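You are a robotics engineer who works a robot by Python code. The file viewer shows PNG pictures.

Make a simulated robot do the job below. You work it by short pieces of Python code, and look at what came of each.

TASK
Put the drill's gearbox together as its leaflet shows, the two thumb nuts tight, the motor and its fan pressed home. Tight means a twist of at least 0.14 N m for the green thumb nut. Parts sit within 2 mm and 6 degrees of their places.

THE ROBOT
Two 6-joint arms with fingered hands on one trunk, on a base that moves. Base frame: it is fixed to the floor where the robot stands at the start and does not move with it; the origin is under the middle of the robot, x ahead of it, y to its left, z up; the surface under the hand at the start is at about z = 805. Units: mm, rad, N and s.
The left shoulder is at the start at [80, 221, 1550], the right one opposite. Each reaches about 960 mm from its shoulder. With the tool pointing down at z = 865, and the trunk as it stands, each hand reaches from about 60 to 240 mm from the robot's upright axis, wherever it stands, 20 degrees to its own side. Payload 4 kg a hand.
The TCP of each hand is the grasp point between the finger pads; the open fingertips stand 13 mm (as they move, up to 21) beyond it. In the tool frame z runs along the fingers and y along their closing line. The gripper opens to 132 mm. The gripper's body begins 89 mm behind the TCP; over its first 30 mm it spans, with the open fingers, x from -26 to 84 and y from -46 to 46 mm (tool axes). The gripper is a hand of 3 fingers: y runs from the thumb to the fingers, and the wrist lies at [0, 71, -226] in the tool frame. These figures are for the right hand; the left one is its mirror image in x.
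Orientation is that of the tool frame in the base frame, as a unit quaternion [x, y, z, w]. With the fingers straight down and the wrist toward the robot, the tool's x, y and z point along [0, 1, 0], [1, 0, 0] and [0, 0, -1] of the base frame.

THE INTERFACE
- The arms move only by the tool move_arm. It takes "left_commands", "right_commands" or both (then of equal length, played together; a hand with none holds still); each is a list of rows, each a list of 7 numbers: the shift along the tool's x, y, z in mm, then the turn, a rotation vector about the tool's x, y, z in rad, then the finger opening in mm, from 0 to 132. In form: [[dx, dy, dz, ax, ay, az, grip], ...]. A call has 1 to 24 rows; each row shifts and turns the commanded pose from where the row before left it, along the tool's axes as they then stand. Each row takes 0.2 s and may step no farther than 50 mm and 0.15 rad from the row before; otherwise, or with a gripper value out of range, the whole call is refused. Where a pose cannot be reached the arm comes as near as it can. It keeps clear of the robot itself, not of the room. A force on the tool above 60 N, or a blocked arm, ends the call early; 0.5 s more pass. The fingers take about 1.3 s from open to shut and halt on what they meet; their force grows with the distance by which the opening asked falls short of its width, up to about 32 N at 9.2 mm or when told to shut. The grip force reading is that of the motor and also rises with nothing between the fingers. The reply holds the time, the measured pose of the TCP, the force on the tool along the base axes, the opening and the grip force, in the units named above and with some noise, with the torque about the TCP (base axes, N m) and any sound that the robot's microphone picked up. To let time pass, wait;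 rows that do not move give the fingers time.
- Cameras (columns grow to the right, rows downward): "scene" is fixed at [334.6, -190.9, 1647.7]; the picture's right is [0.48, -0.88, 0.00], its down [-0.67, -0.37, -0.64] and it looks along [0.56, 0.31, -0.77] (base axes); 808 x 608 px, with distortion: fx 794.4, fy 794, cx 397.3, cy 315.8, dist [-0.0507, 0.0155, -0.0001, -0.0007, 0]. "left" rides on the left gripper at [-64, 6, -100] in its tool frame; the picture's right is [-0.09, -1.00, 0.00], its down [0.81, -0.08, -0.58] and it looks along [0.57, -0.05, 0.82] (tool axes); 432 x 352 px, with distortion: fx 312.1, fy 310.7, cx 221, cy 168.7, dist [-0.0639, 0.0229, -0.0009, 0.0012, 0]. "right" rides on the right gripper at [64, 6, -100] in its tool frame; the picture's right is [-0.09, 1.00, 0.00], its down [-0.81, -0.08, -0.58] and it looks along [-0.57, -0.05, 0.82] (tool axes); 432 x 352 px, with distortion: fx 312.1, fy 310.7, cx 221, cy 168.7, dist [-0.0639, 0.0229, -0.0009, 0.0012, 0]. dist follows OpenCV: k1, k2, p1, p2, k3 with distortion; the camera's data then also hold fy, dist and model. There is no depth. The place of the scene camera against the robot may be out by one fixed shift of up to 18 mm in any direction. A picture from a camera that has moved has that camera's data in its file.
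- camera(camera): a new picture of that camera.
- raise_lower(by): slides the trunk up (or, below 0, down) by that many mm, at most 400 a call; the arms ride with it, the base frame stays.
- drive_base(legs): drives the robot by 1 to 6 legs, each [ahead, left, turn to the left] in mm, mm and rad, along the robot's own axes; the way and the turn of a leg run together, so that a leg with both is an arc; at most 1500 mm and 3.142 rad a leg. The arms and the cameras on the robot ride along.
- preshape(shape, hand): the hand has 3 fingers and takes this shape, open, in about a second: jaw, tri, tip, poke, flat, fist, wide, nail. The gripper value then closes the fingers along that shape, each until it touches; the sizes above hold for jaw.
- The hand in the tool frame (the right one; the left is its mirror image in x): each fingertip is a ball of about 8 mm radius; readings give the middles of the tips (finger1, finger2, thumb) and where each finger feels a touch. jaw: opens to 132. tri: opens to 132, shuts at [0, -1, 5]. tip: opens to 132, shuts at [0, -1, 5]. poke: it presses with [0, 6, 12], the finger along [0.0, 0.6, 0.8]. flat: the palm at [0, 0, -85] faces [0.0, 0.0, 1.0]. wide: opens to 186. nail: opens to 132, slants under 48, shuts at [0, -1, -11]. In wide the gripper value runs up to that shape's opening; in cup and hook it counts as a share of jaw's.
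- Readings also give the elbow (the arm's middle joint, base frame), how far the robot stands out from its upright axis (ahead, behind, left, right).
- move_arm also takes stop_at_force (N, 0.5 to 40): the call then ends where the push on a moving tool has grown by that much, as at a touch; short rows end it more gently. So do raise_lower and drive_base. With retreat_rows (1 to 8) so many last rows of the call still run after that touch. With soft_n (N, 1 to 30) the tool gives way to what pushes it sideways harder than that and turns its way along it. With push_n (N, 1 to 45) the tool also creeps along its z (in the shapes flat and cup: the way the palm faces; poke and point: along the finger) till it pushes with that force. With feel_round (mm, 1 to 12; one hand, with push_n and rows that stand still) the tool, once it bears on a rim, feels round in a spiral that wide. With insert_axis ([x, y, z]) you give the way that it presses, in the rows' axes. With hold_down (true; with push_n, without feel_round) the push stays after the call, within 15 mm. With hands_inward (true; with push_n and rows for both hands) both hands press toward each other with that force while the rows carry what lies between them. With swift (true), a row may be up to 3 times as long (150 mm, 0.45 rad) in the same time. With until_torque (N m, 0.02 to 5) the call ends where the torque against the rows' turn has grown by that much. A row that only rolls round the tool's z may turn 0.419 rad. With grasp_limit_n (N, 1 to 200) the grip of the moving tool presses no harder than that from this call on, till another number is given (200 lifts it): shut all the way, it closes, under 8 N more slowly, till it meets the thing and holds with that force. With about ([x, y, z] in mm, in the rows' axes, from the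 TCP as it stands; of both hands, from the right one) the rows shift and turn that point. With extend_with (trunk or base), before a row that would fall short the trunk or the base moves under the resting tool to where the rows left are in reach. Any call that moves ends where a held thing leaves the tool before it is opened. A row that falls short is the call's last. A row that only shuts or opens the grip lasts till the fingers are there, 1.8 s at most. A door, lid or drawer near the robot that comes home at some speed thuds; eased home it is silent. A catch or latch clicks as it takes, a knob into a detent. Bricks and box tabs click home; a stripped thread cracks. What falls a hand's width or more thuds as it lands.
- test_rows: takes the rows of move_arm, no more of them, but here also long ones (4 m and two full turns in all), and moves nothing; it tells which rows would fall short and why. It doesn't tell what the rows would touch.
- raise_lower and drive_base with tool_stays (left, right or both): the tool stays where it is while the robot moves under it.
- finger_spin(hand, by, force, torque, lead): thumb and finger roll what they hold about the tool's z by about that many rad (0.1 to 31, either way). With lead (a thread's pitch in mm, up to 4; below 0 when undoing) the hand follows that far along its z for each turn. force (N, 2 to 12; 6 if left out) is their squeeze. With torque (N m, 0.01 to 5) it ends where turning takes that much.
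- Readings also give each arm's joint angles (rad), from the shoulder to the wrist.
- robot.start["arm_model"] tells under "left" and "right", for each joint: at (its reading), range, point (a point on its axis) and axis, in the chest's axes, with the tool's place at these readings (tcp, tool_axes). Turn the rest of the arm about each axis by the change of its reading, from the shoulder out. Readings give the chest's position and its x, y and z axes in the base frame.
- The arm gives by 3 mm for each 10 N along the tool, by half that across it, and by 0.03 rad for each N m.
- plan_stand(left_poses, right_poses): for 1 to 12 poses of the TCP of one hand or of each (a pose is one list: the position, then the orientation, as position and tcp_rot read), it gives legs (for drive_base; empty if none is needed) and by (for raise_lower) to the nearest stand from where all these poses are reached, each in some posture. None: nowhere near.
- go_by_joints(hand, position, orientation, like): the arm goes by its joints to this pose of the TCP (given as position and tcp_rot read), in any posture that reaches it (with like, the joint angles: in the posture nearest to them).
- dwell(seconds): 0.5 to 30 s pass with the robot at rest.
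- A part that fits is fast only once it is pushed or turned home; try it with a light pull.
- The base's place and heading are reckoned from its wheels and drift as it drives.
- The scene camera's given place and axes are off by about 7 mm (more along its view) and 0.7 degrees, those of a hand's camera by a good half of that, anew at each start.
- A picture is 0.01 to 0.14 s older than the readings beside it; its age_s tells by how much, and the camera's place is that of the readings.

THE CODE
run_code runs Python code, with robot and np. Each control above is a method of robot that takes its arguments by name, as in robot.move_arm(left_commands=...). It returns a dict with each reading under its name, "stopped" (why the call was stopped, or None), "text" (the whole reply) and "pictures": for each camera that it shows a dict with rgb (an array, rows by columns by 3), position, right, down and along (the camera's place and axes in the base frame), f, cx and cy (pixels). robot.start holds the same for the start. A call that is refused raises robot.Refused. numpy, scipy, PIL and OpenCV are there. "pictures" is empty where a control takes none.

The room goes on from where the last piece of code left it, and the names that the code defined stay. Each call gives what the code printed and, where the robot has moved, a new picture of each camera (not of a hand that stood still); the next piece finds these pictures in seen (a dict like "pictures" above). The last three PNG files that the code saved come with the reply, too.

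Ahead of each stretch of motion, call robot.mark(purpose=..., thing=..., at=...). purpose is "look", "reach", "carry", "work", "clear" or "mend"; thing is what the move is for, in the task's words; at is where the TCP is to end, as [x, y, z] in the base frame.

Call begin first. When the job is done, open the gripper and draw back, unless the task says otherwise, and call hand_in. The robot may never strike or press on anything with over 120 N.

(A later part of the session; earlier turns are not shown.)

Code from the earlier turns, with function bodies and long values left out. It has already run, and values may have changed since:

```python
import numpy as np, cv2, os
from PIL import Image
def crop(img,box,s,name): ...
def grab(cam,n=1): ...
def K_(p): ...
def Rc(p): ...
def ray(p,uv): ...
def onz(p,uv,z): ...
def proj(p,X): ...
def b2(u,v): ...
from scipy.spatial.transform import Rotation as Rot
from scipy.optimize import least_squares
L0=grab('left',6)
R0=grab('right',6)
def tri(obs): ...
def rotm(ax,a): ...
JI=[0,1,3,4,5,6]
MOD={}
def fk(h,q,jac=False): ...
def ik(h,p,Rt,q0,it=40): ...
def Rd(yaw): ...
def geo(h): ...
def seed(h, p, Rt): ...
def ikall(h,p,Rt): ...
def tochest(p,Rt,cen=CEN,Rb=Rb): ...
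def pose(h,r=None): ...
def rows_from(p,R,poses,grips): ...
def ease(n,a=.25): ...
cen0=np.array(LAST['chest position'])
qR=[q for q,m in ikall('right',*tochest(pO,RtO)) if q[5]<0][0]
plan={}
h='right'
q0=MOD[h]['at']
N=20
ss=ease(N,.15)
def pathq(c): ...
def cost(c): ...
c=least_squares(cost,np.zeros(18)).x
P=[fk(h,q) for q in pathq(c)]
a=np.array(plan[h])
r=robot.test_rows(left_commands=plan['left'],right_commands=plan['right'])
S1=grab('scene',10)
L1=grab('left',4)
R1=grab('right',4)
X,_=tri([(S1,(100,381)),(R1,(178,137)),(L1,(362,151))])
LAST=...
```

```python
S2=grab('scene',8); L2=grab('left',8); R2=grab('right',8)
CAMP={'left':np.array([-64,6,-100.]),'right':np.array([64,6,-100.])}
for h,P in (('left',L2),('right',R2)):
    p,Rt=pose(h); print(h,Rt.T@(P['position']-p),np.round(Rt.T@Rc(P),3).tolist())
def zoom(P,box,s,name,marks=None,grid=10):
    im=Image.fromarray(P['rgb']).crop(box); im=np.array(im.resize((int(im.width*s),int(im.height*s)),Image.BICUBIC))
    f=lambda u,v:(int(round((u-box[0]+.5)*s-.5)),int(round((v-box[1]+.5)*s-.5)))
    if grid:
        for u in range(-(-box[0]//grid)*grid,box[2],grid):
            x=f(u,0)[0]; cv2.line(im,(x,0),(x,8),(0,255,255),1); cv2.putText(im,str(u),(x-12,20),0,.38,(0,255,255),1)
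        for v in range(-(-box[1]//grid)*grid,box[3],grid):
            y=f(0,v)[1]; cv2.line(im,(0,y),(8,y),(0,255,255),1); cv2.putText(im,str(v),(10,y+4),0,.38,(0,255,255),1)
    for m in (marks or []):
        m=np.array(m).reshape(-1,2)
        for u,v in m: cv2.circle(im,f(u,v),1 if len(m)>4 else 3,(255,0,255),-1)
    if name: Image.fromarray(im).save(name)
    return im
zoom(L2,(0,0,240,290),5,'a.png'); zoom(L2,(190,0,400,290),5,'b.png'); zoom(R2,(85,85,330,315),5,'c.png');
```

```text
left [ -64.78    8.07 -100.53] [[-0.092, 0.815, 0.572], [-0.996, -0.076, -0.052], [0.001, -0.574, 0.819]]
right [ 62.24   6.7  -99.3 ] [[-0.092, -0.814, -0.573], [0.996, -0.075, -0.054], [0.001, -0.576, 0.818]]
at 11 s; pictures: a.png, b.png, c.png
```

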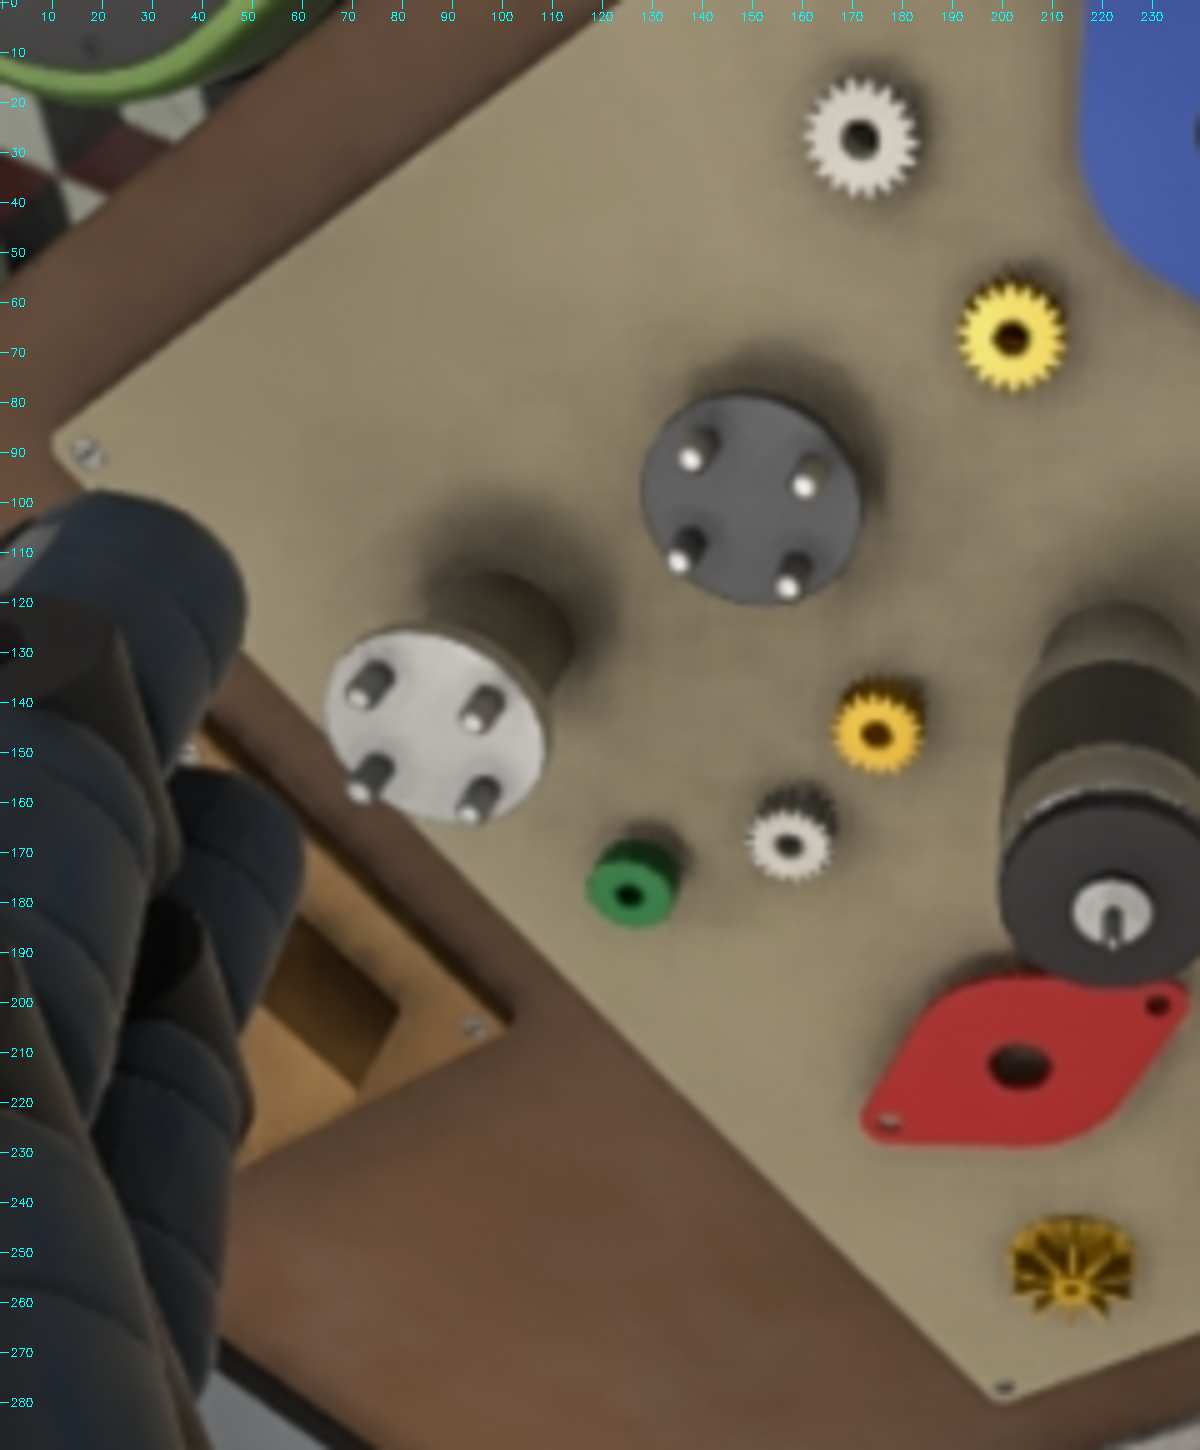

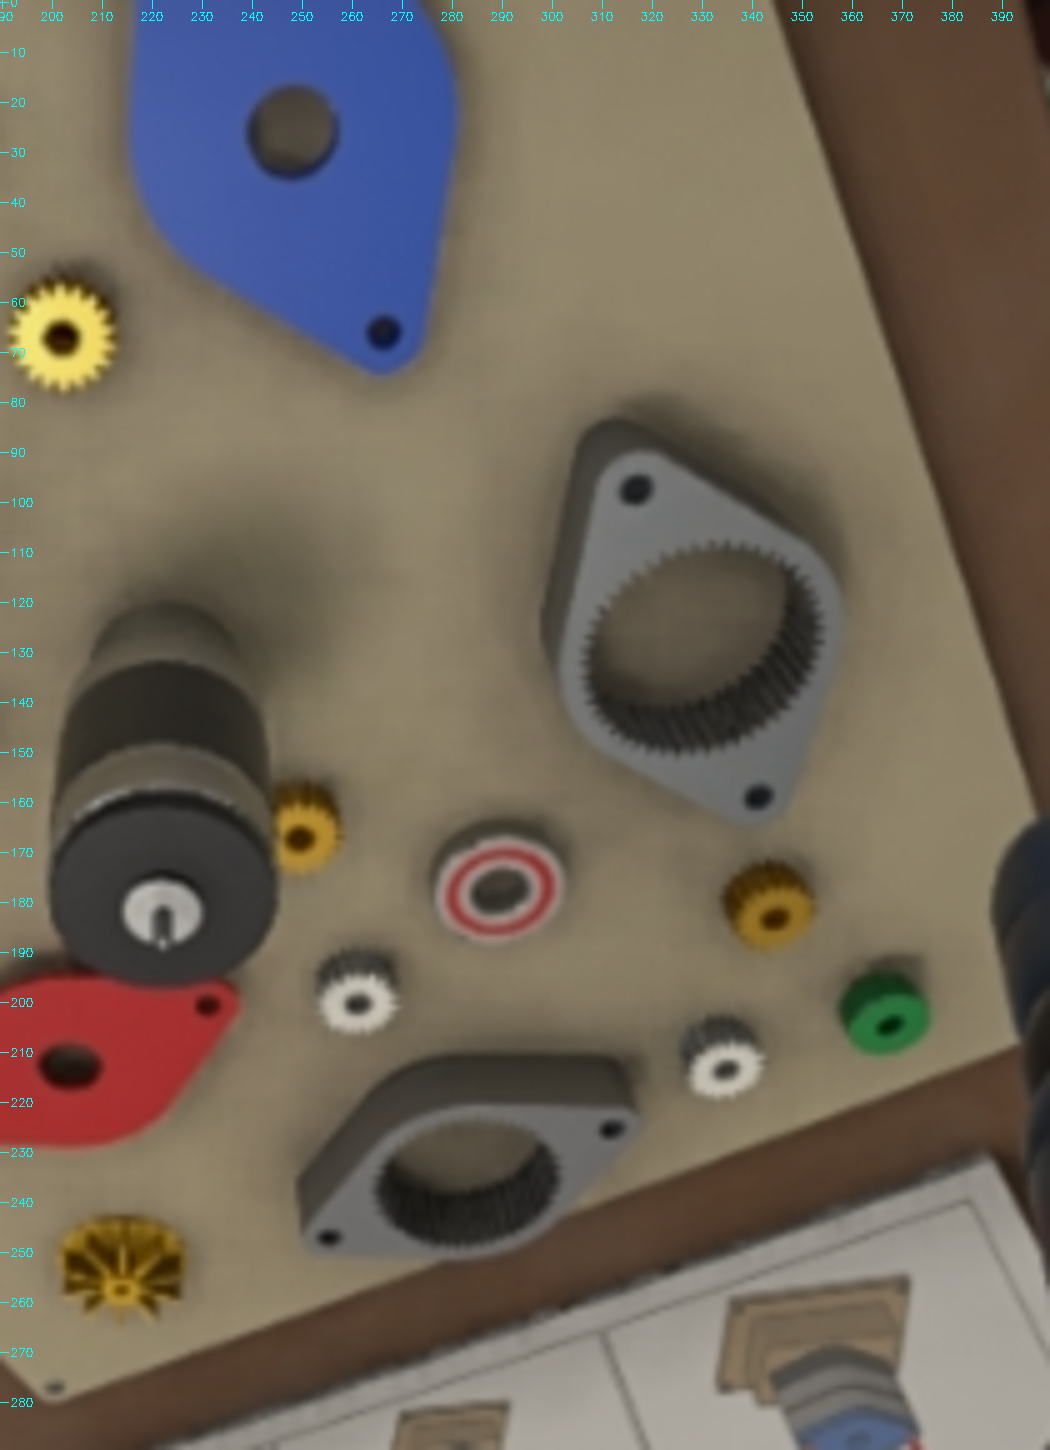

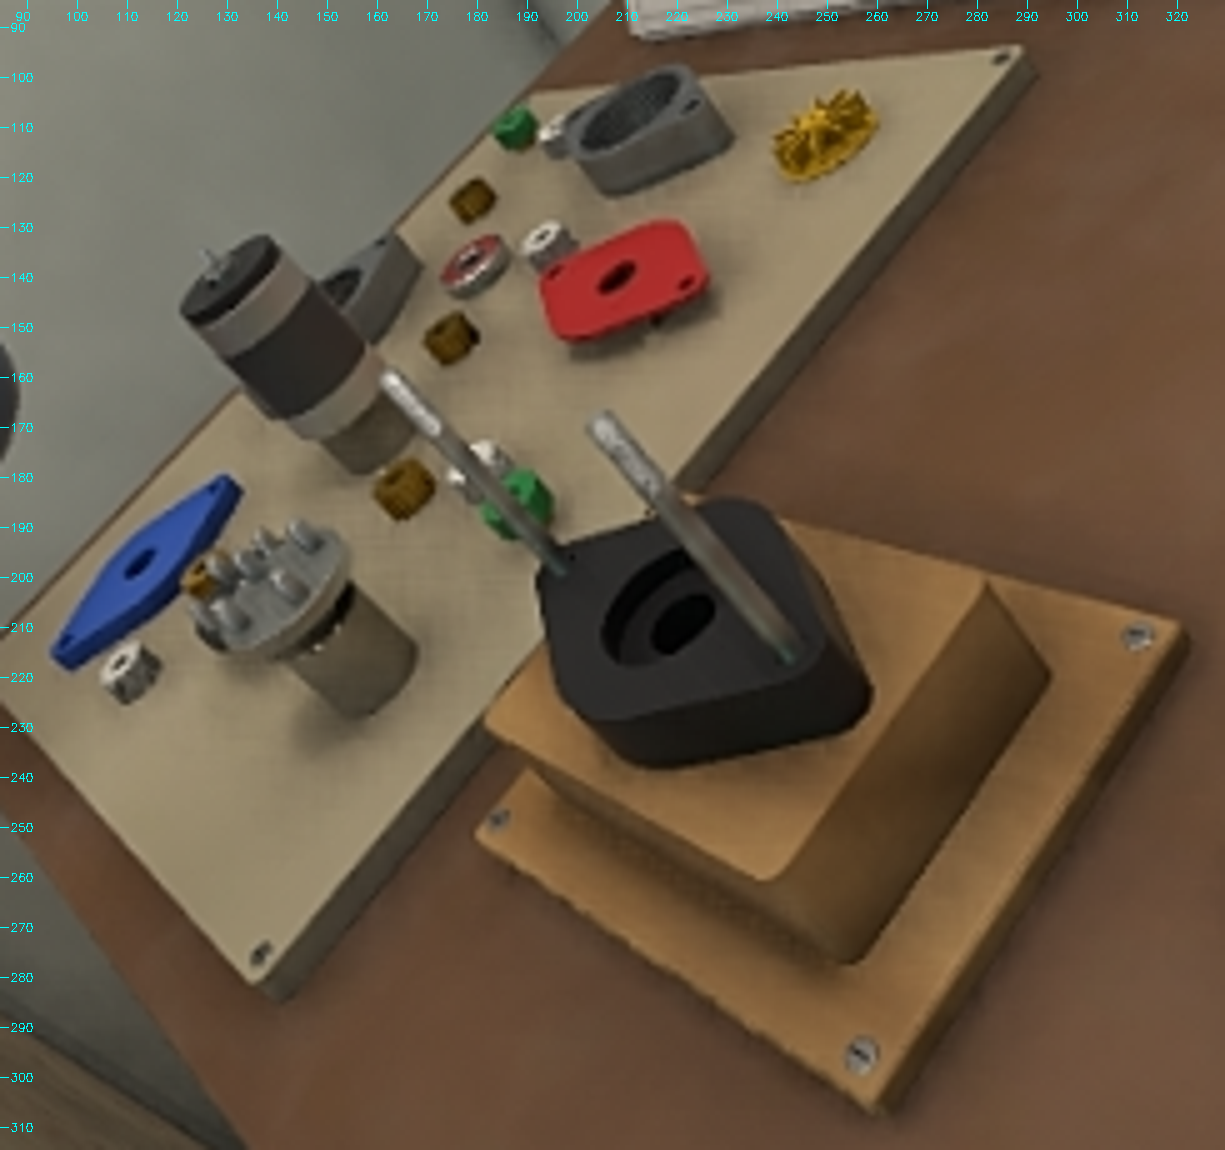

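```python
OBSS={k:b2(*v) for k,v in dict(matA=(45,459),matB=(657,62),matC=(1153,434),matD=(527,944),w3=(301,593),g3=(378,528),g4=(600,553),w4=(684,585),nutB=(735,654),red=(815,459),redL=(748,402),redR=(884,516),blue=(278,467),blueF=(355,418),blueN=(198,517),rAN=(397,305),rAF=(539,215),rBL=(766,203),rBR=(896,302),bear=(637,301),g2=(624,389),w2=(726,340),g1=(620,191),w1=(725,177),nutA=(670,122),fan=(1003,402),b1=(722,920),b2=(905,766),b3=(1164,993),b4=(981,1166),sLt=(884,727),sRt=(1057,877),sLb=(874,820),sRb=(1038,966),mtip=(546,323)).items()}
OL2=dict(matD=(17,89.7),matC=(200.4,277),w3=(171.6,27.3),g3=(201.8,67.1),g4=(175,146.3),w4=(157.3,168.6),nutB=(125.4,178.4),mtip=(222.2,188.4),red=(203.6,212.7),redL=(231.1,200.6),redR=(177.3,223.6),blue=(248.2,26),blueF=(266.3,66),rAN=(316.7,97.4),rAF=(341.2,158.9),rBL=(311.9,225.3),rBR=(255.3,247),bear=(289.4,177.4),g2=(249.4,167.2),w2=(261.1,200.2),g1=(344.4,183),w1=(334.7,213.4),nutA=(367.6,204.6),fan=(213.7,257.4),b2=(94.3,205))
OR2=dict(matD=(136.5,275),matC=(284.7,96.2),w3=(108.6,217.3),mtip=(125.7,135.3),red=(207.9,140),redL=(195.4,139.2),redR=(221.6,141.3),blue=(112.4,197.4),blueF=(129,182),blueN=(97.7,213.6),rAF=(161,133),rBR=(222.7,105.6),bear=(178.7,136.3),w2=(192.8,131.9),b1=(184.3,248.4),b3=(312,211.7),b4=(256.8,295.6),sLt=(162.3,160),sRt=(204.5,168.7),sLb=(197,198.5),sRb=(242.5,216))
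VIEWS=[('scene',S1,OBSS),('left',L2,OL2),('right',R2,OR2)]
COR={c:np.zeros(6) for c in ('scene','left','right')}
def fix(P,cam,c=None):
    c=COR[cam] if c is None else c
    P0=P.get('nom',P); R=Rc(P0); Q=dict(P0); Q['nom']=P0; Q['position']=P0['position']+R@c[:3]; R2=R@Rot.from_rotvec(c[3:]).as_matrix()
    Q['right'],Q['down'],Q['along']=R2.T; return Q
def projf(pos,R,P,X):
    Xc=(X-pos)@R; x=Xc[:,:2]/Xc[:,2:]; r2=(x**2).sum(1,keepdims=True); k1,k2,p1,p2,k3=P['dist']
    xd=x*(1+k1*r2+k2*r2*r2)+np.c_[2*p1*x[:,0]*x[:,1]+p2*(r2[:,0]+2*x[:,0]**2),p1*(r2[:,0]+2*x[:,1]**2)+2*p2*x[:,0]*x[:,1]]
    return xd*[P['f'],P['fy']]+[P['cx'],P['cy']]
PT={}
SAMEZ=[['matA','matB','matC','matD'],['w1','w2','w3','w4','g1','g2','g3','g4'],['nutA','nutB'],['red','redL','redR'],['blue','blueF','blueN'],['rAN','rAF','rBL','rBR'],['b1','b2','b3','b4'],['sLt','sRt'],['sLb','sRb']]
VERT=[('sLt','sLb'),('sRt','sRb')]
EXTRA=[]
def ba(show=True):
    names=sorted({k for c,P,o in VIEWS for k in o}); ix={k:i for i,k in enumerate(names)}
    for k in names:
        if k not in PT:
            ob=[(fix(P,c),o[k]) for c,P,o in VIEWS if k in o]
            PT[k]=tri(ob)[0] if len(ob)>1 else onz(*ob[0],812)
    cams=['scene','left','right']; sig={'scene':[20]*3+[.02]*3,'left':[2.5]*3+[.005]*3,'right':[2.5]*3+[.005]*3}
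    pre=[(cams.index(c),P,Rc(P.get('nom',P)),P.get('nom',P)['position'],np.array([ix[k] for k in o]),np.array(list(o.values()))) for c,P,o in VIEWS]
    def res(x,parts=False):
        C=x[:18].reshape(3,6); X=x[18:].reshape(-1,3); out=[]
        for ci,P,R,pos,ii,uv in pre:
            out.append(((projf(pos+R@C[ci,:3],R@Rot.from_rotvec(C[ci,3:]).as_matrix(),P,X[ii])-uv)/.35).ravel())
        if parts: return out
        out.append((C/np.array([sig[c] for c in cams])).ravel())
        for g in SAMEZ:
            z=X[[ix[k] for k in g if k in ix],2]
            if len(z): out.append((z-z.mean())/.15)
        for a,b in VERT: out.append((X[ix[a],:2]-X[ix[b],:2])/.2)
        for f in EXTRA: out.append(np.atleast_1d(f(C,lambda k:X[ix[k]])))
        return np.concatenate(out)
    x0=np.r_[np.concatenate([COR[c] for c in cams]),np.concatenate([PT[k] for k in names])]
    s=least_squares(res,x0,loss='soft_l1',f_scale=2,x_scale='jac'); x=s.x
    for i,c in enumerate(cams): COR[c]=x[6*i:6*i+6]
    for k in names: PT[k]=x[18+3*ix[k]:21+3*ix[k]]
    sd=np.sqrt(np.diag(np.linalg.pinv(s.jac.T@s.jac)))
    if show:
        for i,c in enumerate(cams): print(c,COR[c][:3],np.degrees(COR[c][3:]),'sd',sd[6*i:6*i+3],np.degrees(sd[6*i+3:6*i+6]))
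        for (c,P,o),r in zip(VIEWS,res(x,True)):
            e=np.linalg.norm(r.reshape(-1,2),axis=1)*.35; print(c,len(e),'rms %.2f'%np.sqrt((e**2).mean()),[(k,round(float(v),1)) for k,v in zip(o,e) if v>.9])
ba()
for k,v in PT.items(): print(k,v)
```

```text
scene [-6.96  1.95  5.14] [ 0.45 -0.16  0.53] sd [3.53 3.39 5.27] [0.17 0.2  0.17]
left [ 0.27 -1.59  1.9 ] [ 0.3   0.04 -0.17] sd [2.36 2.19 2.16] [0.14 0.19 0.18]
right [-0.97 -1.77 -1.58] [ 0.26 -0.17  0.27] sd [2.27 2.13 2.35] [0.15 0.17 0.14]
scene 35 rms 0.22 []
left 25 rms 0.17 []
right 21 rms 0.48 [('blueF', 1.3), ('sRb', 1.1)]
b1 [744.32   8.67 811.73]
b2 [827.52 -20.07 811.77]
b3 [ 788.49 -131.53  811.76]
b4 [ 705.4  -102.92  811.74]
bear [965.05 160.   821.25]
blue [829.79 240.04 820.76]
blueF [863.51 226.71 820.69]
blueN [795.8  253.26 820.73]
fan [983.97  12.35 824.14]
g1 [1013.53  194.01  822.99]
g2 [922.72 142.87 822.99]
g3 [822.15 191.03 822.99]
g4 [850.57 113.57 823.  ]
matA [795.45 323.82 813.82]
matB [1095.33  220.36  813.82]
matC [1004.62  -42.08  813.83]
matD [704.67  61.66 813.81]
mtip [880.12 150.2  900.5 ]
nutA [1055.96  193.3   825.55]
nutB [833.06  49.49 825.55]
rAF [979.63 212.21 831.43]
rAN [912.16 237.4  831.44]
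rBL [1027.77  134.97  831.46]
rBR [1004.41   66.78  831.46]
red [926.32  63.66 823.42]
redL [938.14  97.78 823.47]
redR [914.08  29.74 823.41]
sLb [777.77 -28.02 855.21]
sLt [777.78 -28.04 911.53]
sRb [754.19 -95.8  855.17]
sRt [754.31 -95.84 911.57]
w1 [1040.83  160.01  822.99]
w2 [962.83 119.49 823.03]
w3 [784.15 200.26 822.99]
w4 [852.32  80.02 823.  ]
at 11 s; pictures: none, as the robot has not moved
```

```python
CAMR={h:(lambda R:R)(None) for h in ('left','right')}
for h,Ps in (('left',[(L0,robot.start),(L2,LAST)]),('right',[(R0,robot.start),(R2,LAST)])):
    CAMR[h]=Rot.from_matrix([pose(h,r)[1].T@Rc(P) for P,r in Ps]).mean().as_matrix()
# nominal mount: looks at the TCP
def nomR(h):
    p=CAMP[h]; a=CAMR[h]; return a
print(np.round(CAMR['left'],4),np.round(CAMR['right'],4))
def tcp_of(P,h='left'):
    P=P.get('nom',P); Rt=Rc(P)@CAMR[h].T; return P['position']-Rt@CAMP[h],Rt
def now(h='left'): return tcp_of(robot.camera(camera=h)['pictures'][h],h)
def yawof(R):
    y=np.degrees(np.arctan2(R[1,1],R[0,1])); return y-360 if y>0 else y
def tilt(R): return np.degrees(R[:2,2])
from scipy.interpolate import CubicSpline
CMD={}; GRIP={'left':132.,'right':105.}
def plan_path(p0,R0,way,g0,g1,step=32,rstep=.12,rad=30,nmin=2,gspan=(0,1)):
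    # way: list of (pos, R); corners rounded, eased
    pts=[np.array(p0,float)]+[np.array(w[0],float) for w in way]; Rs=[R0]+[w[1] for w in way]
    V=[np.r_[p,Rot.from_matrix(R@R0.T).as_rotvec()*step/rstep] for p,R in zip(pts,Rs)]
    dense=[V[0]]
    for i in range(1,len(V)-1):
        a,b,c=V[i-1],V[i],V[i+1]; la,lc=np.linalg.norm(b-a),np.linalg.norm(c-b)
        A=b+(a-b)*min(.5,rad/la); C=b+(c-b)*min(.5,rad/lc)
        dense+=[(1-t)**2*A+2*t*(1-t)*b+t*t*C for t in np.linspace(0,1,12)]
    dense.append(V[-1]); dense=np.array(dense); d=np.diff(dense,axis=0)
    s=np.r_[0,np.cumsum(np.maximum(np.linalg.norm(d[:,:3],axis=1),np.linalg.norm(d[:,3:],axis=1))+1e-9)]
    n=int(min(24,max(nmin,np.ceil(s[-1]/step*1.2+.5)))); e=ease(n,.25); out=[]
    for t in e*s[-1]:
        v=np.array([np.interp(t,s,dense[:,j]) for j in range(6)]); out.append((v[:3],Rot.from_rotvec(v[3:]*rstep/step).as_matrix()@R0))
    gs=g0+(g1-g0)*np.clip((e-gspan[0])/(gspan[1]-gspan[0]),0,1)
    return out,gs
def brief(r,h='left'):
    print('t',r['clock'],'stop:',r['stopped'],'| F',r[h+'_contact_force'],'T',r[h+'_ft_torque'],'w',r[h+'_width'],'ff',r[h+'_finger_force'])
    skip=('clock','left_position','left_tcp_rot','left_contact_force','left_ft_torque','left_width','left_finger_force','left_shape','left_joint angles','left_elbow','right_','trunk travel','robot x','stands out','chest','left joints allow','right joints allow')
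    for l in r['text'].split('\n'):
        if not l.startswith(skip): print('  ',l)
def status(h='left'):
    p,R=now(h); print('tcp',p,'yaw %.2f'%yawof(R),'tilt',tilt(R),'| cmd',CMD[h][0],'%.2f'%yawof(CMD[h][1])); return p,R
def go(way,grip=None,h='left',test=True,kw={},**pk):
    global LAST
    p0,R0=CMD[h]; g1=GRIP[h] if grip is None else grip
    way=[(w[0],Rd(w[1]) if np.ndim(w[1])==0 else w[1]) for w in way]
    P,gs=plan_path(p0,R0,way,GRIP[h],g1,**pk); rows=rows_from(p0,R0,P,gs)
    if test:
        t=robot.test_rows(**{h+'_commands':rows})['text']
        if 'every row is in reach' not in t: print(t); raise RuntimeError('not in reach')
    LAST=robot.move_arm(**{h+'_commands':rows},**kw); GRIP[h]=g1
    CMD[h]=P[-1] if not LAST['stopped'] else now(h)
    brief(LAST,h); return status(h)
CMD['left']=now('left'); CMD['right']=now('right'); status()
robot.mark(purpose='reach',thing='bearing',at=[965,160,815])
LAST=robot.preshape(shape='nail',hand='left'); brief(LAST)
go([((915,185,945),-138)],grip=45)
L3=grab('left',6); R3=grab('right',6)
zoom(L3,(0,0,432,352),3,'a.png',grid=20); zoom(R3,(0,0,216,176),5,'b.png');
```

```text
[[-0.09  0.81  0.57]
 [-1.   -0.08 -0.05]
 [ 0.   -0.57  0.82]] [[-0.09 -0.81 -0.57]
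 [ 1.   -0.08 -0.05]
 [ 0.   -0.58  0.82]]
tcp [826.7  211.72 988.49] yaw -144.97 tilt [-0.31  0.22] | cmd [826.7  211.72 988.49] -144.97
t 12.1 stop: None | F [-0.5, 0.0, -0.2] T [-0.01, 0.02, 0.01] w 131.9 ff 0.1
   left_fingertips: [[-12.2, 74.4, 5.6], [12.3, 74.8, 5.3], [0.1, -74.6, 4.9]]
t 13.7 stop: None | F [-0.1, 0.3, 0.9] T [0.0, -0.01, 0.01] w 44.0 ff 1.8
   left_fingertips: [[-12.5, 28.6, -8.6], [11.7, 29.2, -8.3], [0.2, -29.0, -10.3]]
tcp [915.7  184.45 943.55] yaw -137.80 tilt [-0.19  0.13] | cmd [915. 185. 945.] -138.00
at 14 s; pictures: scene, left, a.png, b.png
```

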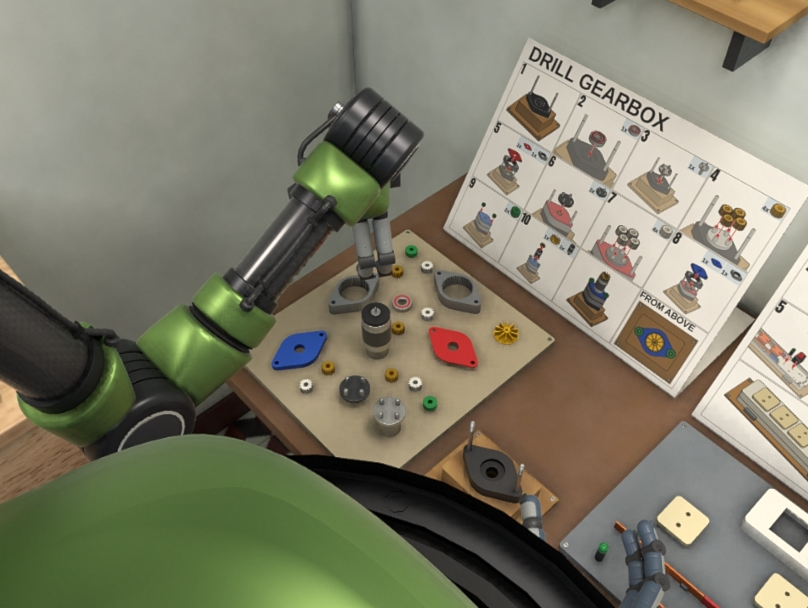

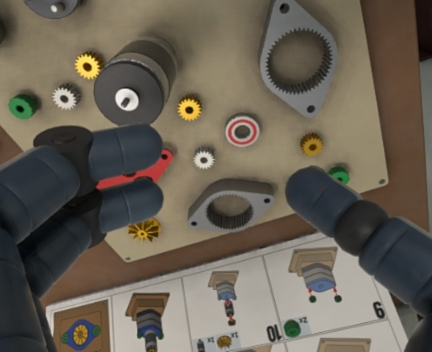

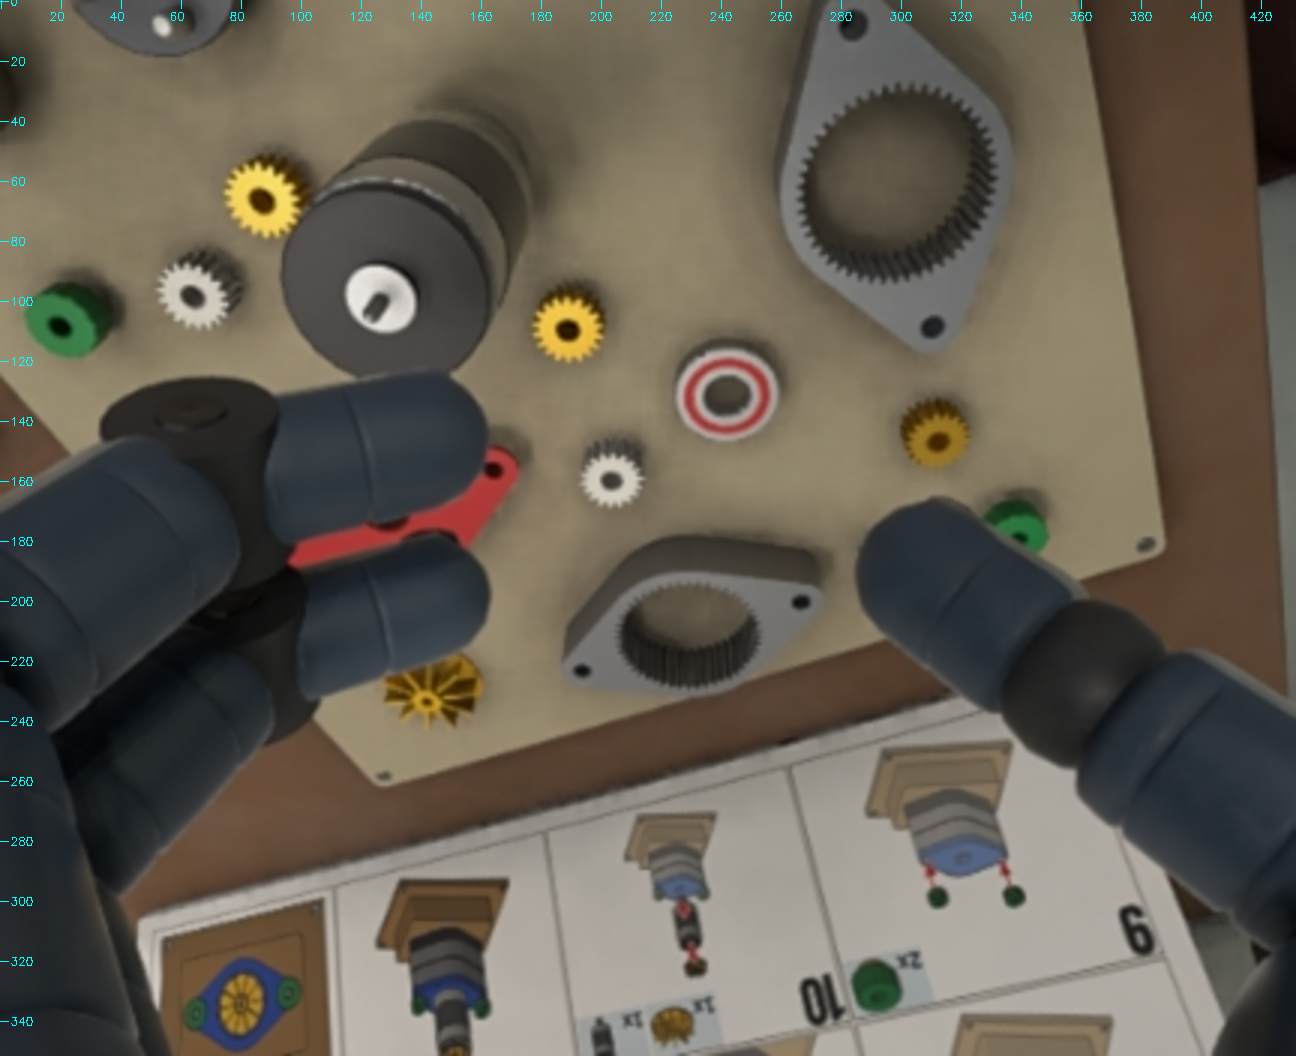

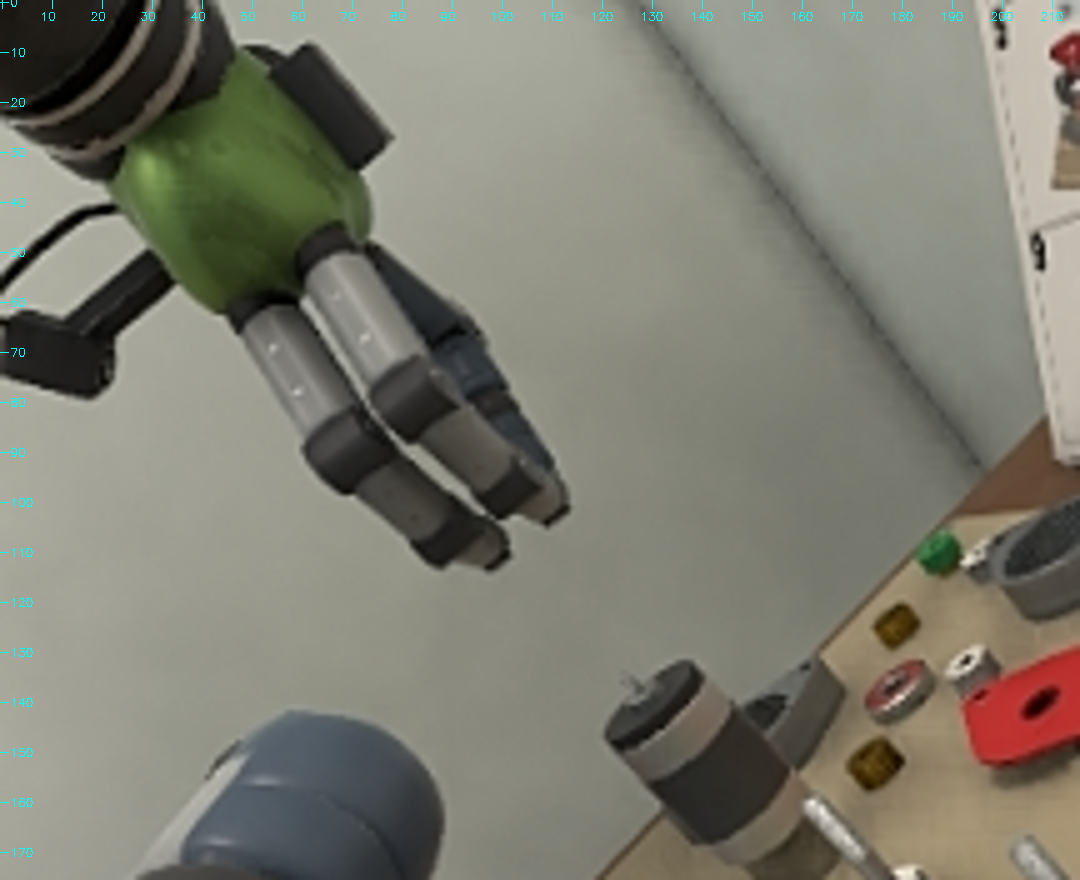

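```python
def z3(u,v,s=3,o=(0,0)): return ((u+.5)/s-.5+o[0],(v+.5)/s-.5+o[1])
OL3={k:z3(*v) for k,v in dict(g4=(262,201),w4=(193,296),nutB=(60,326),mtip=(369,316),g2=(568,330),w2=(611,480),bear=(727,396),redL=(493,469),rAN=(852,25),rAF=(932,327),g1=(938,441),rBL=(801,602),rBR=(582,671),fan=(427,701),matC=(383,776),matB=(1146,545)).items()}
VIEWS.append(('left',L3,OL3)); ba()
def toolcam(h='left',c=None):
    c=COR[h] if c is None else c
    R=CAMR[h]@Rot.from_rotvec(c[3:]).as_matrix(); Q={k:L3[k] for k in ('f','fy','cx','cy','dist')}
    Q['position']=CAMP[h]+CAMR[h]@c[:3]; Q['right'],Q['down'],Q['along']=R.T; return Q
TC=toolcam()
def sphere_outline(P,c,r,n=60):
    d=np.array(c,float)-P['position']; D=np.linalg.norm(d); d/=D; a=np.cross(d,[1,.3,.2]); a/=np.linalg.norm(a); b=np.cross(d,a)
    t=np.linspace(0,2*np.pi,n,endpoint=False); rr=r*np.sqrt(1-r*r/D/D)
    return proj(P,c-d*r*r/D+rr*(np.outer(np.cos(t),a)+np.outer(np.sin(t),b)))
tips=np.array(LAST['left_fingertips'])
zoom(L3,(60,100,380,270),4,'a.png',[sphere_outline(TC,t,8) for t in tips],grid=20)
p,R=tcp_of(L3); RF=fix(R3,'right')
zoom(R3,(50,60,130,130),12,'b.png',[sphere_outline(RF,p+R@t,8,30) for t in tips])
def onx(P,uv,x):
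    d=ray(P,uv)[0]; return P['position']+d*(x-P['position'][0])/d[0]
print('thumb knuckle',onx(TC,z3(1085,685),0),'f1 knuckle',onx(TC,z3(190,412),-22))
for k in ('bear','g2','w2','matB','mtip'): print(k,PT[k])
```

```text
scene [-1.66  5.73  3.45] [ 0.47 -0.66  0.16] sd [3.2  3.   3.36] [0.15 0.15 0.13]
left [-3.08 -4.1  -0.46] [ 0.57  0.18 -0.66] sd [1.58 1.98 1.73] [0.12 0.13 0.13]
right [-0.03 -0.46 -2.53] [-0.06 -0.53  0.02] sd [2.07 2.1  2.42] [0.13 0.14 0.11]
scene 35 rms 0.24 []
left 25 rms 0.24 []
right 21 rms 0.51 [('mtip', 1.1), ('blueF', 1.2), ('sRb', 1.1)]
left 16 rms 0.22 []
thumb knuckle [  0.   -42.87 -26.57] f1 knuckle [-22.    49.16 -23.27]
bear [959.99 162.22 820.08]
g2 [918.   144.67 821.82]
w2 [958.08 121.66 821.87]
matB [1088.7   223.9   812.73]
mtip [875.42 151.5  899.48]
at 14 s; pictures: a.png, b.png
```

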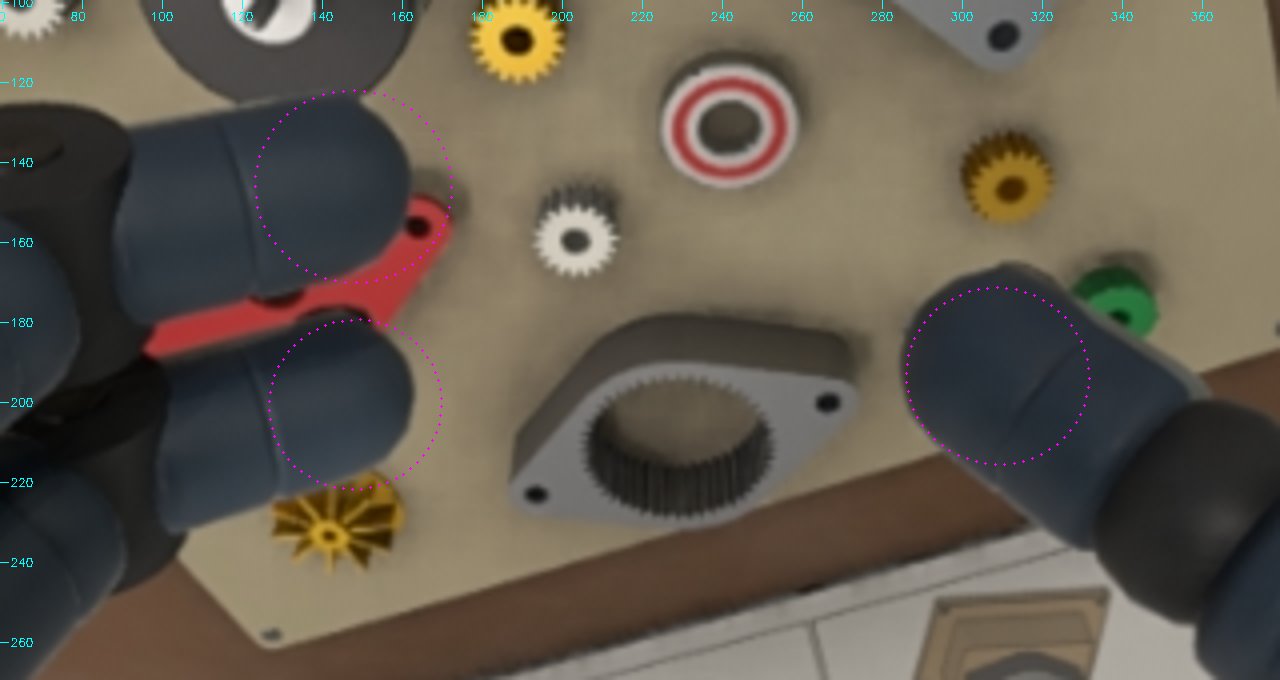

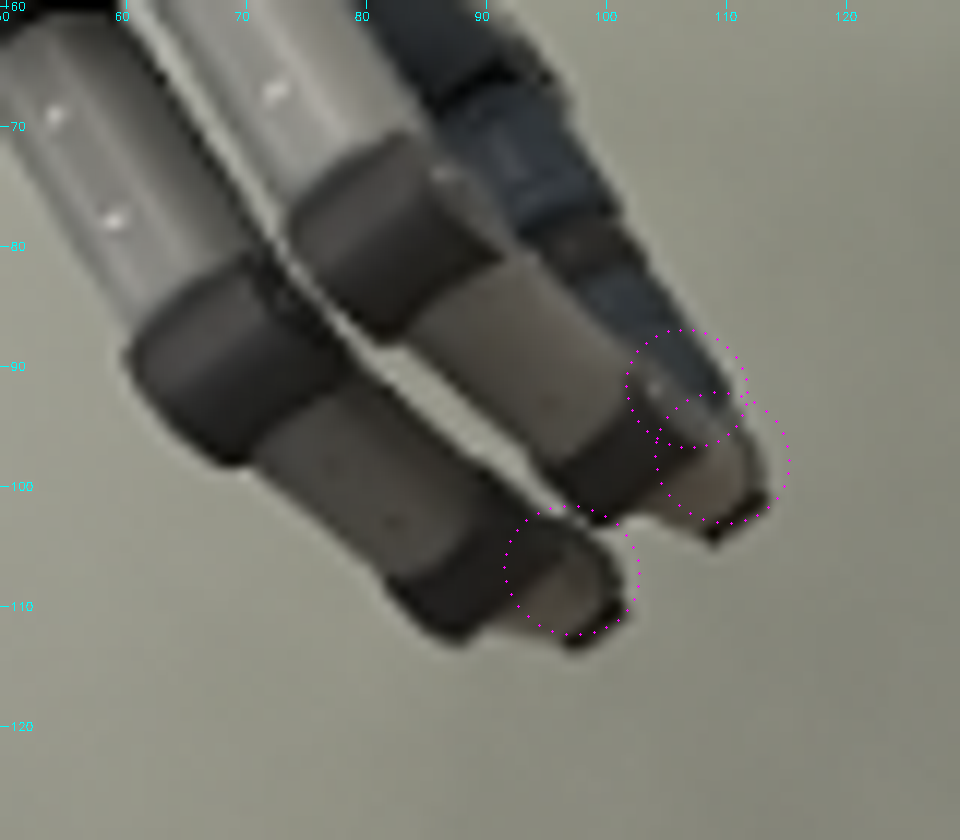

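```python
from scipy.ndimage import map_coordinates, gaussian_filter
def edge_refine(P,uv,nrm,w=4,sign=0,chan=None,sm=.6):
    img=P['rgb'].astype(float); t=np.arange(-w,w+.01,.1); out=[];st=[]
    G=[gaussian_filter(img[...,c],sm) for c in range(3)]
    for (u,v),n in zip(uv,nrm):
        pr=np.array([map_coordinates(g,[v+t*n[1],u+t*n[0]],order=1,mode='nearest') for g in G])
        if chan is not None: pr=(np.array(chan)@pr)[None]
        from scipy.ndimage import gaussian_filter1d
        d=gaussian_filter1d(pr,5,axis=1,order=1,mode='nearest')*10
        g=np.linalg.norm(d,axis=0) if sign==0 else sign*d.sum(0)/np.sqrt(len(d))
        i=np.argmax(g); out.append((u+t[i]*n[0],v+t[i]*n[1])); st.append(g[i] if 3<i<len(t)-4 else 0)
    return np.array(out),np.array(st)
def arc_edges(P,c,r,a0,a1,w=4):
    a=np.radians(np.linspace(a0,a1,14)); n=np.c_[np.cos(a),np.sin(a)]; e,s=edge_refine(P,np.array(c)+r*n,n,w); return e[s>4]
SIL=[]
jt=np.array([[-12.2,74.4,5.6],[12.3,74.8,5.3],[0.1,-74.6,4.9]]); nt=tips
SIL.append((nt[0],arc_edges(L3,(138.5,146),24,-80,55,3),'nf'))
SIL.append((nt[1],arc_edges(L3,(142.5,199),20.5,-55,70,3),'nf'))
SIL.append((nt[2],arc_edges(L3,(309.5,191.5),24,125,255,3),'nt'))
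zs=[zoom(L0,(0,80,80,220),6,None),zoom(L0,(352,130,432,270),6,None),zoom(L2,(0,80,80,220),6,None),zoom(L2,(352,130,432,270),6,None)]
e1=arc_edges(L0,(25,122),23,-100,30,4); e2=arc_edges(L0,(41,173),20,-80,40,4); e3=arc_edges(L0,(412,183),23,160,290,4)
SIL+= [(jt[0],e1,'jf'),(jt[1],e2,'jf'),(jt[2],e3,'jt')]
Image.fromarray(np.hstack([zoom(L0,(0,80,80,220),6,None,[e1,e2]),zoom(L0,(352,130,432,270),6,None,[e3])])).save('a.png')
zoom(L3,(100,100,350,240),5,'b.png',[s[1] for s in SIL[:3]])
for t,e,k in SIL:
    d=ray(TC,e)
    def f(x,r): 
        c=t+x; v=c-TC['position']; return np.linalg.norm(np.cross(v,d),axis=1)-r
    a=TC['position']-t; a/=np.linalg.norm(a); B=np.linalg.svd(a[None])[2][1:]
    s=least_squares(lambda x:f(x[:2]@B,x[2]),[0,0,8]); s8=least_squares(lambda x:f(x[:2]@B,8),[0,0])
    print(k,t,'off',s.x[:2]@B,'r %.2f'%s.x[2],'rms %.2f'%np.sqrt(np.mean(s.fun**2)),'| r=8',s8.x@B)
```

```text
nf [-12.5  28.6  -8.6] off [-0.14  2.9  -0.54] r 7.64 rms 0.14 | r=8 [-0.06  3.33 -0.68]
nf [11.7 29.2 -8.3] off [-0.62  2.08  0.09] r 7.45 rms 0.06 | r=8 [-0.72  2.74  0.03]
nt [  0.2 -29.  -10.3] off [-0.69 -0.22  0.44] r 8.83 rms 0.06 | r=8 [-0.56  0.75  0.76]
jf [-12.2  74.4   5.6] off [ 1.03  2.21 -1.93] r 7.93 rms 0.07 | r=8 [ 1.06  2.27 -1.98]
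jf [12.3 74.8  5.3] off [ 0.37  2.3  -1.75] r 8.55 rms 0.10 | r=8 [ 0.32  1.78 -1.37]
jt [  0.1 -74.6   4.9] off [-0.11 -2.11 -1.65] r 9.67 rms 0.10 | r=8 [-0.6  -0.73 -0.2 ]
at 14 s; pictures: a.png, b.png
```

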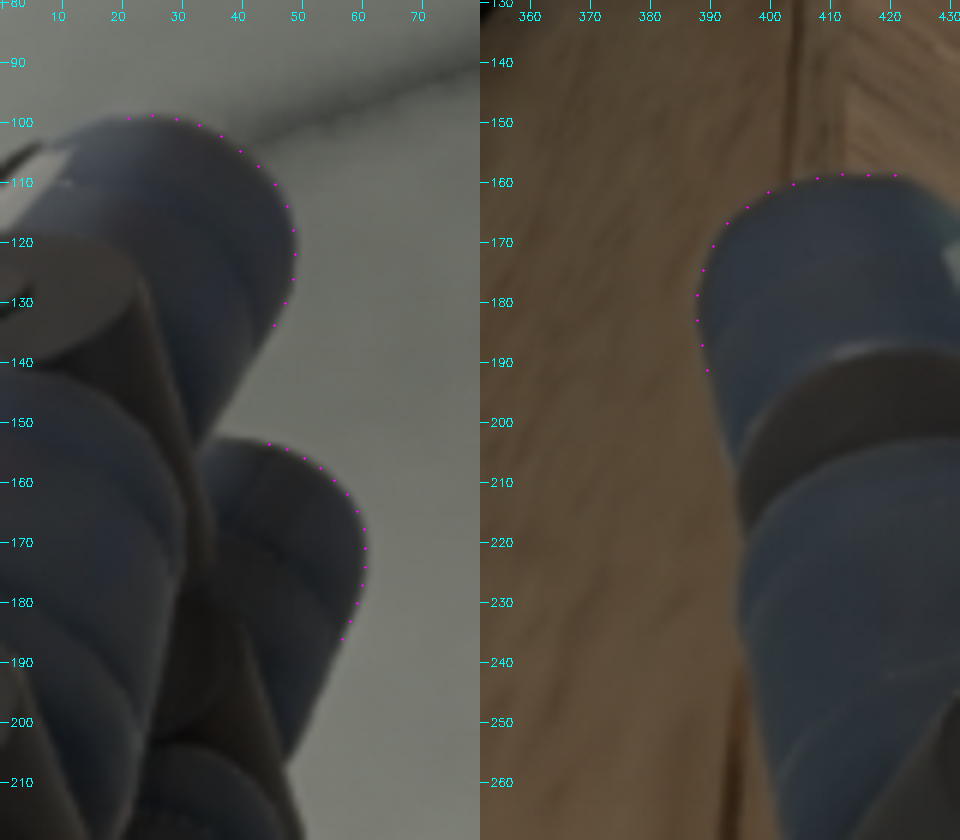

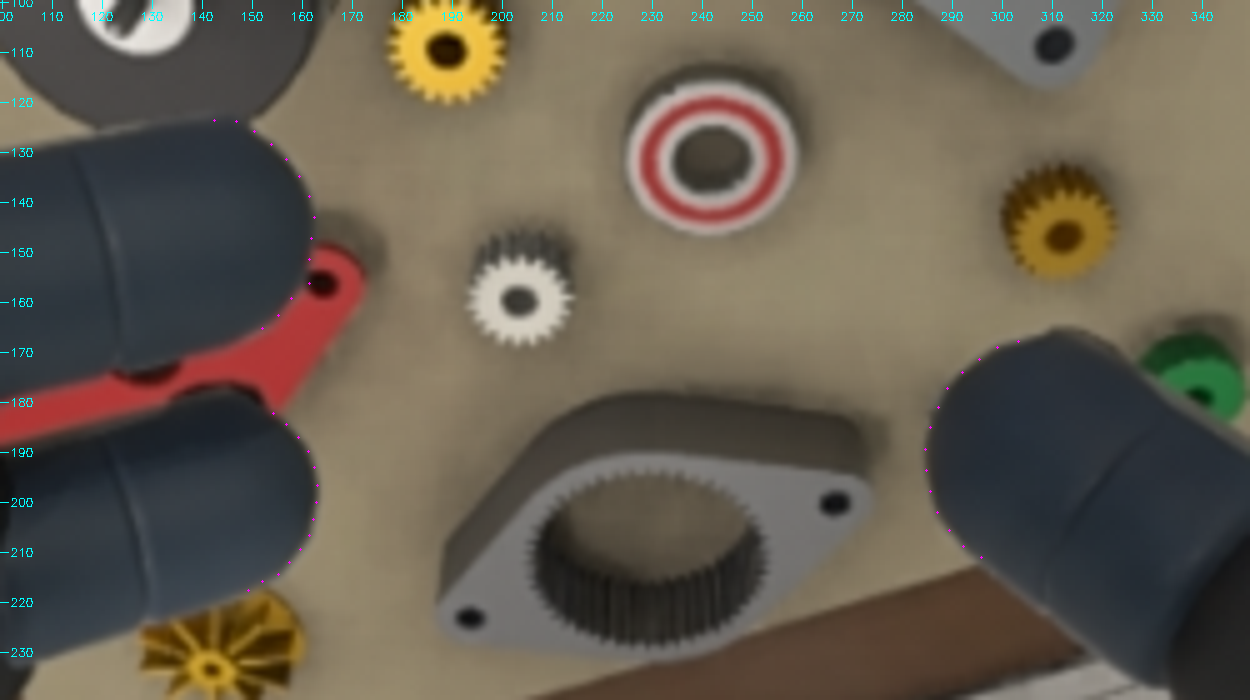

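```python
TIPOBS=[]
for t,e,k in SIL:
    d=ray(TC,e); r=7.6 if k[1]=='f' else 8.7
    a=TC['position']-t; a/=np.linalg.norm(a); B=np.linalg.svd(a[None])[2][1:]
    x=least_squares(lambda x:np.linalg.norm(np.cross(t+x@B-TC['position'],d),axis=1)-r,[0,0]).x
    sg=np.sign(t[1]); axd=np.array([0,-sg*.72,.69]) if k[0]=='n' else np.array([0,sg*.1,.99])
    TIPOBS.append((t-1.3*axd,proj(TC,t+x@B)))
def tipres(C,X):
    c=C[1]; R=CAMR['left']@Rot.from_rotvec(c[3:]).as_matrix(); pos=CAMP['left']+CAMR['left']@c[:3]
    return ((projf(pos,R,L3,np.array([t for t,u in TIPOBS]))-np.array([u for t,u in TIPOBS]))/1.5).ravel()
EXTRA[:]=[tipres]; ba(); TC=toolcam(); print(tipres(np.array([COR[c] for c in ('scene','left','right')]),None)*1.5)
def circ(c,r,n=48,a0=0,a1=360):
    t=np.radians(np.linspace(a0,a1,n,endpoint=(a1-a0)<360)); return np.array(c,float)+r*np.c_[np.cos(t),np.sin(t),0*t]
def fitcirc(P,c,r,w=3,sign=0,chan=None,fixr=False,a0=0,a1=360,thr=4,n=48,it=2,mask=None):
    c=np.array(c,float)
    for k in range(it):
        uv=proj(P,circ(c,r,n,a0,a1)); tg=proj(P,circ(c,r,n,a0+.5,a1+.5))-uv; nr=np.c_[tg[:,1],-tg[:,0]]; nr/=np.linalg.norm(nr,axis=1)[:,None]
        nr*=np.sign(((uv-proj(P,c))*nr).sum(1))[:,None]
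        e,s=edge_refine(P,uv,nr,w if k==0 else min(w,2.),sign,chan); ok=(s>thr)&(e[:,0]>1)&(e[:,0]<P['rgb'].shape[1]-2)&(e[:,1]>1)&(e[:,1]<P['rgb'].shape[0]-2)
        if mask is not None: ok&=mask(e)
        e=e[ok]; X=onz(P,e,c[2])
        sol=least_squares(lambda x:np.linalg.norm(X[:,:2]-x[:2],axis=1)-(r if fixr else x[2]),[c[0],c[1],r],loss='cauchy',f_scale=.15)
        c=np.r_[sol.x[:2],c[2]]; r=r if fixr else sol.x[2]
    return c,r,float(np.median(np.abs(sol.fun))),e
F3=fix(L3,'left')
for k,r,sg in (('bear',11.5,0),('bear',5,0),('g2',2.6,0),('w2',2.6,0),('rAF',2.7,0)):
    c,r,m,e=fitcirc(F3,PT[k],r,sign=sg); print(k,PT[k],c,'r %.2f'%r,m,len(e))
print({k:v.round(1).tolist() for k,v in PT.items()})
```

```text
scene [-0.95  6.38  5.33] [ 0.53 -0.67  0.19] sd [2.76 2.67 2.17] [0.14 0.14 0.12]
left [-2.21 -3.47  0.8 ] [ 0.65  0.23 -0.63] sd [0.38 0.37 0.64] [0.11 0.09 0.12]
right [ 0.87 -0.49 -1.09] [-0.03 -0.52  0.02] sd [1.44 1.32 1.2 ] [0.12 0.13 0.11]
scene 35 rms 0.24 []
left 25 rms 0.25 []
right 21 rms 0.52 [('mtip', 1.1), ('blueF', 1.2), ('sRb', 1.1)]
left 16 rms 0.24 []
[ 1.76 -0.3  -0.33  2.37  1.08  2.91  0.8  -3.95 -0.83 -1.   -3.65  0.02]
bear [961.48 162.33 819.08] [961.51 162.2  819.08] r 11.26 0.03489485273168036 48
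bear [961.48 162.33 819.08] [961.38 162.28 819.08] r 6.21 0.07663052326477615 48
g2 [919.45 144.79 820.84] [919.49 144.73 820.84] r 2.95 0.010427368750900223 48
w2 [959.52 121.78 820.88] [959.64 121.77 820.88] r 2.95 0.04377309975225763 48
rAF [975.71 214.7  829.14] [975.6  214.75 829.14] r 2.83 0.03901657368922007 48
{'b1': [741.8, 8.5, 809.9], 'b2': [825.2, -19.3, 809.9], 'b3': [787.2, -131.1, 809.9], 'b4': [703.9, -103.3, 809.9], 'bear': [961.5, 162.3, 819.1], 'blue': [825.5, 241.2, 818.5], 'blueF': [859.5, 228.2, 818.4], 'blueN': [791.3, 254.1, 818.4], 'fan': [982.0, 14.8, 821.3], 'g1': [1009.5, 197.0, 820.8], 'g2': [919.4, 144.8, 820.8], 'g3': [818.2, 191.9, 820.8], 'g4': [847.4, 114.4, 820.9], 'matA': [790.4, 324.8, 811.6], 'matB': [1090.4, 224.1, 811.6], 'matC': [1002.6, -39.2, 811.6], 'matD': [701.4, 61.0, 811.7], 'mtip': [876.9, 151.5, 898.5], 'nutA': [1051.9, 196.5, 823.5], 'nutB': [830.4, 50.1, 823.5], 'rAF': [975.7, 214.7, 829.1], 'rAN': [908.2, 239.3, 829.1], 'rBL': [1024.3, 138.0, 829.2], 'rBR': [1001.5, 69.6, 829.1], 'red': [923.5, 65.5, 821.2], 'redL': [935.0, 99.9, 821.3], 'redR': [911.5, 31.4, 821.2], 'sLb': [775.4, -28.1, 853.5], 'sLt': [775.4, -28.1, 909.7], 'sRb': [752.5, -96.0, 853.5], 'sRt': [752.6, -96.0, 909.7], 'w1': [1037.1, 163.1, 820.8], 'w2': [959.5, 121.8, 820.9], 'w3': [780.0, 200.8, 820.8], 'w4': [849.4, 81.0, 820.9]}
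at 14 s; pictures: none, as the robot has not moved
```

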